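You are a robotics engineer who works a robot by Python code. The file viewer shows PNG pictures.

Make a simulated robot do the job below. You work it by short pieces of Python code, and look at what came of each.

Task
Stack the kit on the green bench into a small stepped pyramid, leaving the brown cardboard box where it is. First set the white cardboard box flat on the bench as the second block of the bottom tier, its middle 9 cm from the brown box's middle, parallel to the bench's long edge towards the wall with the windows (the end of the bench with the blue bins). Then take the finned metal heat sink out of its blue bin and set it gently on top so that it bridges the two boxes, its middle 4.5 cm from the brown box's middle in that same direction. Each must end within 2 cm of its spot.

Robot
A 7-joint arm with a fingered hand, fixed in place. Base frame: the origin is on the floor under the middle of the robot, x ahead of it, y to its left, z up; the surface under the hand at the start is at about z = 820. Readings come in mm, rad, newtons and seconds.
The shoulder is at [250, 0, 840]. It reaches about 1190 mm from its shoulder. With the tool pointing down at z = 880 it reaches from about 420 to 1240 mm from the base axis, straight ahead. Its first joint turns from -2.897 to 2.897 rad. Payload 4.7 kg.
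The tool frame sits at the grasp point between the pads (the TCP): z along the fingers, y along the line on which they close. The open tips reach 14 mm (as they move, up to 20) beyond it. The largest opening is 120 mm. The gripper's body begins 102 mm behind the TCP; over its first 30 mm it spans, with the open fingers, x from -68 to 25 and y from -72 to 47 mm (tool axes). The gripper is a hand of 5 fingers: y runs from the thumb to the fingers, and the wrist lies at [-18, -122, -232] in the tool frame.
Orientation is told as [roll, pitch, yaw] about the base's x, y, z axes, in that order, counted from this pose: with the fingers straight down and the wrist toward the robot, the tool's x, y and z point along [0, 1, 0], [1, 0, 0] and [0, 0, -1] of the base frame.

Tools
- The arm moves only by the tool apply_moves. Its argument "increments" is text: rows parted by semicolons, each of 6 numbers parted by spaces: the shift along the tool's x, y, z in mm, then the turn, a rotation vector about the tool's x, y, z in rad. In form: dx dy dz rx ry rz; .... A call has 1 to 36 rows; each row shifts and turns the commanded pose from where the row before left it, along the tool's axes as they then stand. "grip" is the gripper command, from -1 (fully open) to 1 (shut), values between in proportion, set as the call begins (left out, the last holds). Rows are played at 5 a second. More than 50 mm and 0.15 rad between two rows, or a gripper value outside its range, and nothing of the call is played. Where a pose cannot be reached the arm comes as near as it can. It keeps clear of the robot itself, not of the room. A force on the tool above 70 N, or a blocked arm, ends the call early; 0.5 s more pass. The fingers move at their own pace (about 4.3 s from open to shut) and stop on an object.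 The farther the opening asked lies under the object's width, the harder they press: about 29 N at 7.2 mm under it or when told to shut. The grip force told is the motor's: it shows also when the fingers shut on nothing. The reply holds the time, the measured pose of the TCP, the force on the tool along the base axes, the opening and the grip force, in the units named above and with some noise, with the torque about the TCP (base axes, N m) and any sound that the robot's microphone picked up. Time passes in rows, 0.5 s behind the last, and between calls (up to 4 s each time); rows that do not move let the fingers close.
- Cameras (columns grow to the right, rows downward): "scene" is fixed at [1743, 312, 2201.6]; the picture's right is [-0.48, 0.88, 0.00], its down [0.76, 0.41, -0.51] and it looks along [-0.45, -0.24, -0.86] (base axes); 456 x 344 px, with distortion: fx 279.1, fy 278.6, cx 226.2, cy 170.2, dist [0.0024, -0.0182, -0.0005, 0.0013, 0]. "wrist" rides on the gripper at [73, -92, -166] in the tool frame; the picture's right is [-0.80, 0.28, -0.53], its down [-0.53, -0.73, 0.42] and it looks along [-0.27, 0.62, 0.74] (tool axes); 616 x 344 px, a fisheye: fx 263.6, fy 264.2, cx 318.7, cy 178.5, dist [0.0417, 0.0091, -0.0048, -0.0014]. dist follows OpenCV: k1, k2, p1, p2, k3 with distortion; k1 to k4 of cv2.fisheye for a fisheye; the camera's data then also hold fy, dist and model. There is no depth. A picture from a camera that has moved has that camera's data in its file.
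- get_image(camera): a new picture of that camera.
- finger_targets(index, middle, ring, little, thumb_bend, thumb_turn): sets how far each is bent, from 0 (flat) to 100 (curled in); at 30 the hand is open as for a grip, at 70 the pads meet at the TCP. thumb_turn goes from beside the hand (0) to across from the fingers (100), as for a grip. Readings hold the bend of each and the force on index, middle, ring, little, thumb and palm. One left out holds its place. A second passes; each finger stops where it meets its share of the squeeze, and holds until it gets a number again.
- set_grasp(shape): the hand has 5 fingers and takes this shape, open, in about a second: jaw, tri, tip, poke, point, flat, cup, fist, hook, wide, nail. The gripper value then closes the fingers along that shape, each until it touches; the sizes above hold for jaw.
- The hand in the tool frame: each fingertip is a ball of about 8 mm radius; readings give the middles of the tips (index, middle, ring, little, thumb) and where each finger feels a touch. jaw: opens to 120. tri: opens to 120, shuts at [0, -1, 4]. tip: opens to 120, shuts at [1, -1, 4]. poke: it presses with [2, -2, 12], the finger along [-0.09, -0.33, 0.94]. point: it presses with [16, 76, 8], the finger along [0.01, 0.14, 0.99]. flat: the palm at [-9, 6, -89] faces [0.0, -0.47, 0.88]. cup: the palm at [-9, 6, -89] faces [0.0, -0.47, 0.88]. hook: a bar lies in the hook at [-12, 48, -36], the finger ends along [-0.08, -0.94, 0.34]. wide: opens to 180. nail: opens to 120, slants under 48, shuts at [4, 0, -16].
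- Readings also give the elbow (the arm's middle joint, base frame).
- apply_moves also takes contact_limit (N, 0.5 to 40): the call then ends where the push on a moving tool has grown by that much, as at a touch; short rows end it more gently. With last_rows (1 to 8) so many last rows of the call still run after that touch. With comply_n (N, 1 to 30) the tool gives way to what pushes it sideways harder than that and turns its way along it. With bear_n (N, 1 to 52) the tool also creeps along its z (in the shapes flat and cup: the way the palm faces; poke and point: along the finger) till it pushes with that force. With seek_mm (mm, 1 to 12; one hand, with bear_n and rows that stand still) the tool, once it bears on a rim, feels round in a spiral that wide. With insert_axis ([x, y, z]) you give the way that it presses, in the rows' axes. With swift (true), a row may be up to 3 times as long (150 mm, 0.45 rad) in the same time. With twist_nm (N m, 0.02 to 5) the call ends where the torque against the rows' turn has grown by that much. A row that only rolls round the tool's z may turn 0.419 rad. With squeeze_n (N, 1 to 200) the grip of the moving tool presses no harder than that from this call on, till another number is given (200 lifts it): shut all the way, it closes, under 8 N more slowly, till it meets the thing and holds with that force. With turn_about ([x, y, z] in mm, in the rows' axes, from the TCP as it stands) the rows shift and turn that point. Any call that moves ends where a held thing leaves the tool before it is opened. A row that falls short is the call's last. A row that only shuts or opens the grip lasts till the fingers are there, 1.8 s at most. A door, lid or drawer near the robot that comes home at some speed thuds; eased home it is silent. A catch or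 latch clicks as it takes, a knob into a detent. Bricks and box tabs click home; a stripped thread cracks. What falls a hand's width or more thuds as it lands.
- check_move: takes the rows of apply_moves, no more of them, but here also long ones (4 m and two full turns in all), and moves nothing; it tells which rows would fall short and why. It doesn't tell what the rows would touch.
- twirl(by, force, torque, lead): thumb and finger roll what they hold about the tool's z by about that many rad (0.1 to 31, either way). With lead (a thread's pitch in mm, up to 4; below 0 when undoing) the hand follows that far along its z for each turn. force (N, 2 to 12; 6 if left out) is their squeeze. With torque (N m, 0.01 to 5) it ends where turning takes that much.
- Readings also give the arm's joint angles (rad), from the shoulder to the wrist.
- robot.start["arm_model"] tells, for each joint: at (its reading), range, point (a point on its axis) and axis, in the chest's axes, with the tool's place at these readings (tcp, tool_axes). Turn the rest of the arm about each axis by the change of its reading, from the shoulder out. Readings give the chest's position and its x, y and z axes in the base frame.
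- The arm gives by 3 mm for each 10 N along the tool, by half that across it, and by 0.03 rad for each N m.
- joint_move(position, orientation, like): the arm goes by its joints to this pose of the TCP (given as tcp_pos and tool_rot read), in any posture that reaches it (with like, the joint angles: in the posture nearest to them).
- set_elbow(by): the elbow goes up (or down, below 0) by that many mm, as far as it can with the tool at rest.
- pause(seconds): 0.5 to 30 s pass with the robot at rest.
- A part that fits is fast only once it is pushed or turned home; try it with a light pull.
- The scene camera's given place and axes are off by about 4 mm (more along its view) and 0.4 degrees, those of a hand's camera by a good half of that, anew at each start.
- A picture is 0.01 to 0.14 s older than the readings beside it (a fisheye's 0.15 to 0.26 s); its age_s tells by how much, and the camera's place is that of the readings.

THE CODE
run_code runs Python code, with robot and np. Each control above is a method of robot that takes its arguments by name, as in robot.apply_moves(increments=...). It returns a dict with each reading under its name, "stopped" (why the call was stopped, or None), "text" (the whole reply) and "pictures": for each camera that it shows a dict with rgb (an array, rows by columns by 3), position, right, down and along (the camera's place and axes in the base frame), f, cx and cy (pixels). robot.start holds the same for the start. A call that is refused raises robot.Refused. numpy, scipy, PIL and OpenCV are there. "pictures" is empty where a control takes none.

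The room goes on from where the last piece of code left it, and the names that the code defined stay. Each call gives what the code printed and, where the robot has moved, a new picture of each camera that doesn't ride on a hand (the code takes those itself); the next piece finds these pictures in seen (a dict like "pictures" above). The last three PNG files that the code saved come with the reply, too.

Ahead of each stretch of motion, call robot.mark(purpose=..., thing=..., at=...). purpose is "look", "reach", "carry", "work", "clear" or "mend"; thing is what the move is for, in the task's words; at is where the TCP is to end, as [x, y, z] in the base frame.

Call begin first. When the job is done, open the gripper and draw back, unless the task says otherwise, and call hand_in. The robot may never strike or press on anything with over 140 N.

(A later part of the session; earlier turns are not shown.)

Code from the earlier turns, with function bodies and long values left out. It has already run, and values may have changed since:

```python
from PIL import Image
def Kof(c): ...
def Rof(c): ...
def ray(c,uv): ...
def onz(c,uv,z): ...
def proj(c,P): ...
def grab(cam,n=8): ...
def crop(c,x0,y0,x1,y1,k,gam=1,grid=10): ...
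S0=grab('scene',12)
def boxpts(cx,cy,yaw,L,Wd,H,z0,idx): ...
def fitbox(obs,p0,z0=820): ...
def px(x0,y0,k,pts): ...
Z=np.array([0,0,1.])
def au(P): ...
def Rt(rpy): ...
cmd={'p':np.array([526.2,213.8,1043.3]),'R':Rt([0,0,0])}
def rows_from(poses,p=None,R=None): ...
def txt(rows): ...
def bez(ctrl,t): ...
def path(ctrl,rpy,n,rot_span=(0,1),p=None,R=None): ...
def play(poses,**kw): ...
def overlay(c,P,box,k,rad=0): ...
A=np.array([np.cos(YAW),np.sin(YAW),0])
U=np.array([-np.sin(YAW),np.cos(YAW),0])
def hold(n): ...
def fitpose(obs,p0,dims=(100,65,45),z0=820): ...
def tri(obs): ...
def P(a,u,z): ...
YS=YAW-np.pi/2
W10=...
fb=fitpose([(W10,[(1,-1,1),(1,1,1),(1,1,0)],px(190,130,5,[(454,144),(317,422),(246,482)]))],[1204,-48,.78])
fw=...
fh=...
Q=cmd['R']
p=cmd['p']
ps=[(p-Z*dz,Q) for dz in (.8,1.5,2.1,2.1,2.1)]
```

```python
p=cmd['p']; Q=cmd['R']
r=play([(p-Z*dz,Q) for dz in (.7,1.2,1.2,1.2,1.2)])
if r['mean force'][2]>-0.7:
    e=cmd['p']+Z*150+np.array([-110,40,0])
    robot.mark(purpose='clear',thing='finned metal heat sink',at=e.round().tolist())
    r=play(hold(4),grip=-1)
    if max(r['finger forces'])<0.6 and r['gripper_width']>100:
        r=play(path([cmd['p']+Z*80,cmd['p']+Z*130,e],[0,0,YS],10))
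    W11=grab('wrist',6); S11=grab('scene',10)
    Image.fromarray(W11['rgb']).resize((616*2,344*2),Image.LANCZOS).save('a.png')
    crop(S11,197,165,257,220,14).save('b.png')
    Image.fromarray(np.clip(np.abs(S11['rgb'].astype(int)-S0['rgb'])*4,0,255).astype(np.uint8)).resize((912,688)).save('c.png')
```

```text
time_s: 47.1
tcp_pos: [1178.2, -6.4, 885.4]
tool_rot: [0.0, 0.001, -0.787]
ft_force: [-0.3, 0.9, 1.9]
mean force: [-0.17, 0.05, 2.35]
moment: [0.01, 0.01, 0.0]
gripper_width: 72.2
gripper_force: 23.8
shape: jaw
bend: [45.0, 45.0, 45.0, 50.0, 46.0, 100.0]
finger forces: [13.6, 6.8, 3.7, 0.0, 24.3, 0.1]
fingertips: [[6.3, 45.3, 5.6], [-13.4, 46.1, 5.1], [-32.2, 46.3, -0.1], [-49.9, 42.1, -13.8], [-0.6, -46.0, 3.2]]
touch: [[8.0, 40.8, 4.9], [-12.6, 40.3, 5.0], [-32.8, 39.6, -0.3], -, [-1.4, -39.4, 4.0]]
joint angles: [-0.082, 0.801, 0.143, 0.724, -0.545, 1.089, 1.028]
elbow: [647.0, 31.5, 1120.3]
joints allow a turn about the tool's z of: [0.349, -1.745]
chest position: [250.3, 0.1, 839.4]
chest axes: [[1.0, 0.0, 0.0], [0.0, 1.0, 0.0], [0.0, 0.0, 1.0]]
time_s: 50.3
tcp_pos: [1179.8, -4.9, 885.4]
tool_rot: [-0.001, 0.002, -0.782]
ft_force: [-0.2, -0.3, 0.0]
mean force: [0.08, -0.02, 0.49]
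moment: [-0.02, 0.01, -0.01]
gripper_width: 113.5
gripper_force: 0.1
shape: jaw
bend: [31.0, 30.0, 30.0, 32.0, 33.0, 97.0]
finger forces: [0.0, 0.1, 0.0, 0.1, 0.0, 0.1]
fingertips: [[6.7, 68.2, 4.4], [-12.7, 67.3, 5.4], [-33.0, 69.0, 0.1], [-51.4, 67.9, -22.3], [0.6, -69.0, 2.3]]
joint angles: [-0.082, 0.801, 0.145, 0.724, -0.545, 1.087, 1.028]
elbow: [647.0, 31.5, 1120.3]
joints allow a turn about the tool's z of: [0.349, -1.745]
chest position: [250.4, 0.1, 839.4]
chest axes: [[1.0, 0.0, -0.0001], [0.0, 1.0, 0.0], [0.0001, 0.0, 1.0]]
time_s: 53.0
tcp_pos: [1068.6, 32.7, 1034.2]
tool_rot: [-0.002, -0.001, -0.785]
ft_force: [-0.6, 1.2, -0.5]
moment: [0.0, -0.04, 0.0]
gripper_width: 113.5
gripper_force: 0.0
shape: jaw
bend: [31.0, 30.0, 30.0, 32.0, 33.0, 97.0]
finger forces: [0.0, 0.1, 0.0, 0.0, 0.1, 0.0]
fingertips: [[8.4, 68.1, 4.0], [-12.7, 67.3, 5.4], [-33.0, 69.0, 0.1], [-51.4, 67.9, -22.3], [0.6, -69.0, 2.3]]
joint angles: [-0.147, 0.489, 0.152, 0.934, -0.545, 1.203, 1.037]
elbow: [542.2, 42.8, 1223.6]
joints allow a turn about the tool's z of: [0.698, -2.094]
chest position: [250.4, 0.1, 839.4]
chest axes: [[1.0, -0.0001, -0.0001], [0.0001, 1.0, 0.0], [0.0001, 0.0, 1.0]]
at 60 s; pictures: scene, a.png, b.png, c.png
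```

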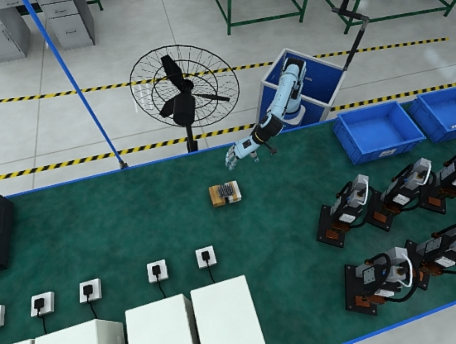

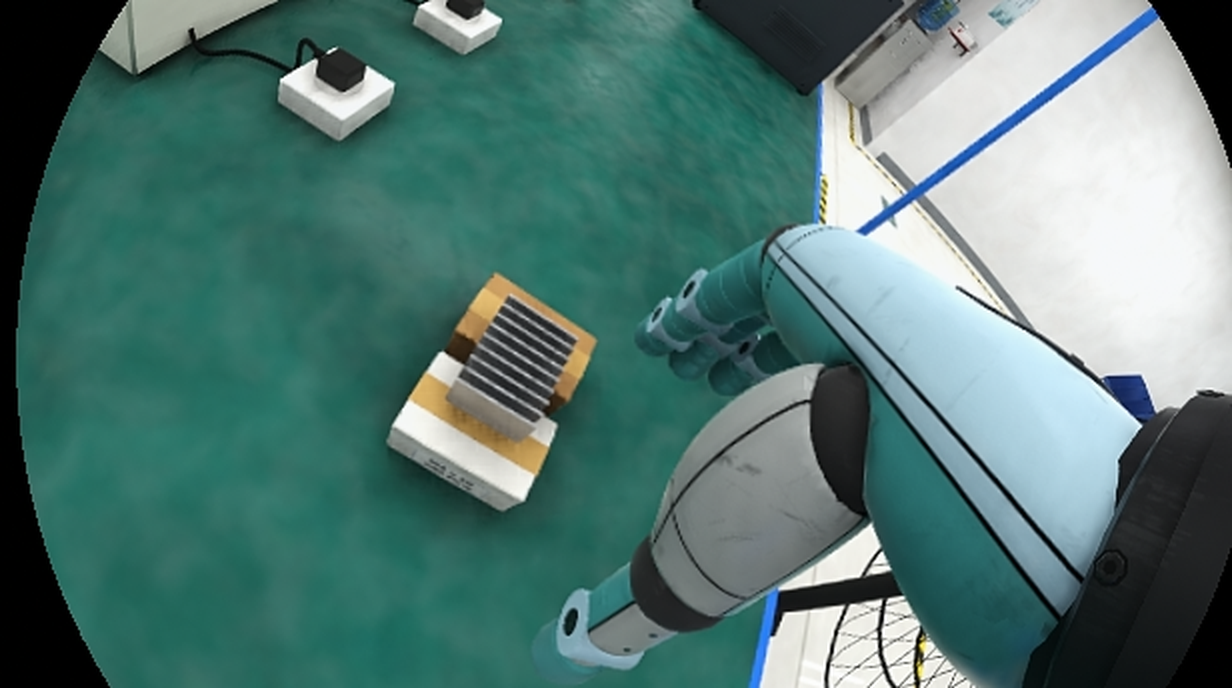

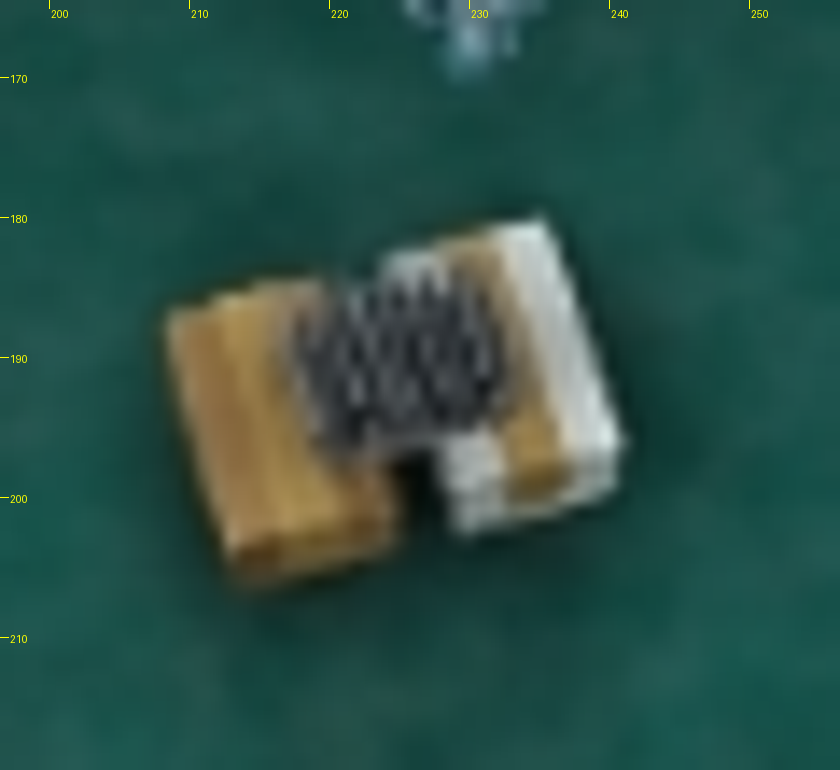

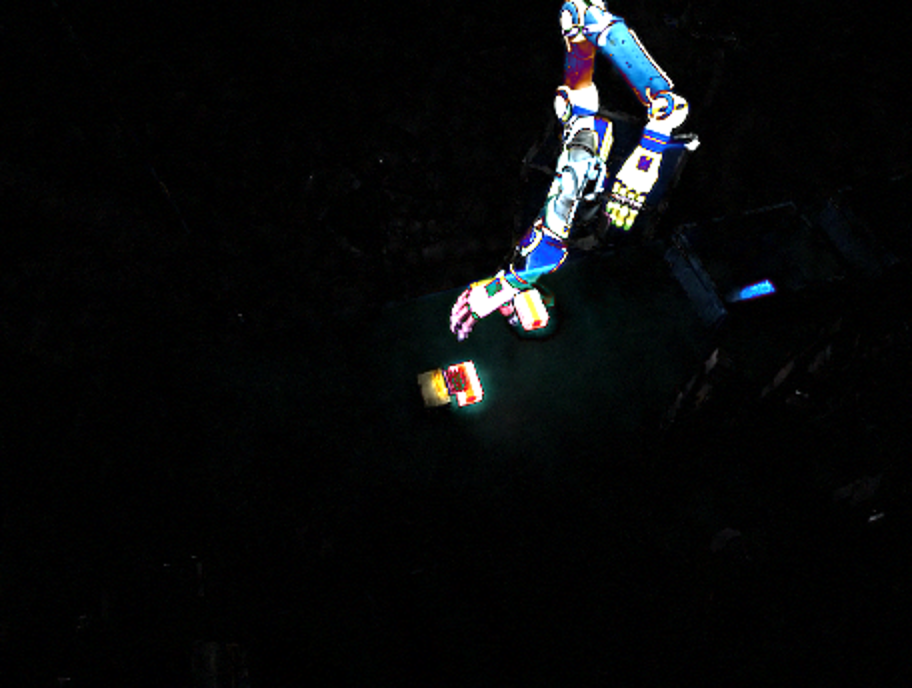

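```python
fb=fitpose([(W11,[(1,-1,1),(-1,-1,1),(1,1,1),(-1,1,1)],px(0,0,2,[(496,271),(597,341),(454,331),(569,402)]))],[1204,-48,.78])
fw=fitpose([(W11,[(1,-1,1),(-1,-1,1),(1,1,1),(-1,1,1)],px(0,0,2,[(442,350),(558,424),(391,428),(525,502)]))],[1140,16,.78])
fh=fitpose([(W11,[(1,-1,1),(-1,-1,1),(1,1,1),(-1,1,1),(1,1,0),(-1,1,0)],px(0,0,2,[(510,293),(578,338),(459,378),(536,427),(446,399),(517,443)]))],[1172,-16,.78],dims=(60,80,34),z0=865)
for f in (fb,fw,fh): print(f, au([*(f[0][:2]-fb[0][:2]),0]))
crop(W11,185,125,310,265,7).save('a.png')
```

```text
(array([1199.948,  -41.964,    0.783]), array([-0.426,  0.928, -0.071, -0.187,  0.627, -0.574, -0.27 ,  0.   ])) [[0. 0. 0.]]
(array([1138.645,   19.331,    0.794]), array([-0.971,  1.016,  0.029,  0.169,  1.118, -0.828, -0.353, -0.163])) [[-0.04 86.69  0.  ]]
(array([1170.274,  -11.281,    0.792]), array([-0.013,  0.037,  0.614,  0.131, -1.165,  0.231,  0.472,  0.131, -0.677, -0.493,  1.001, -0.204])) [[ 0.696 42.68   0.   ]]
at 60 s; pictures: a.png
```

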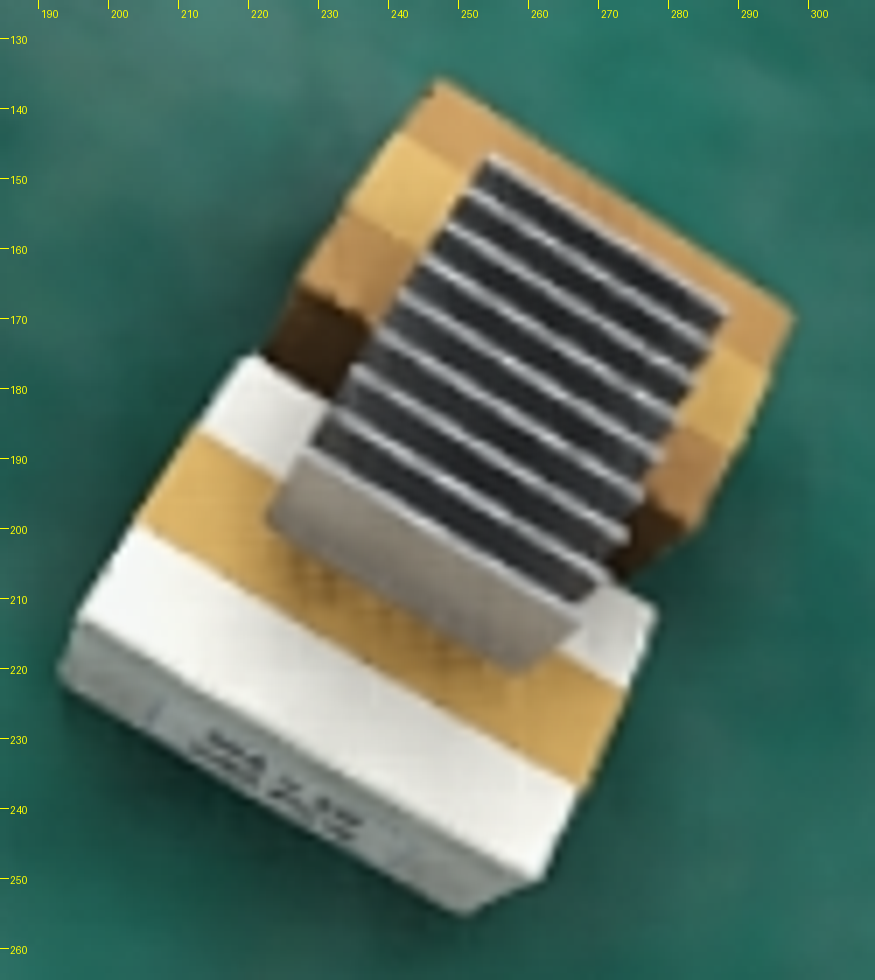

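Request:
hand_in()

```text
Handed in.
```

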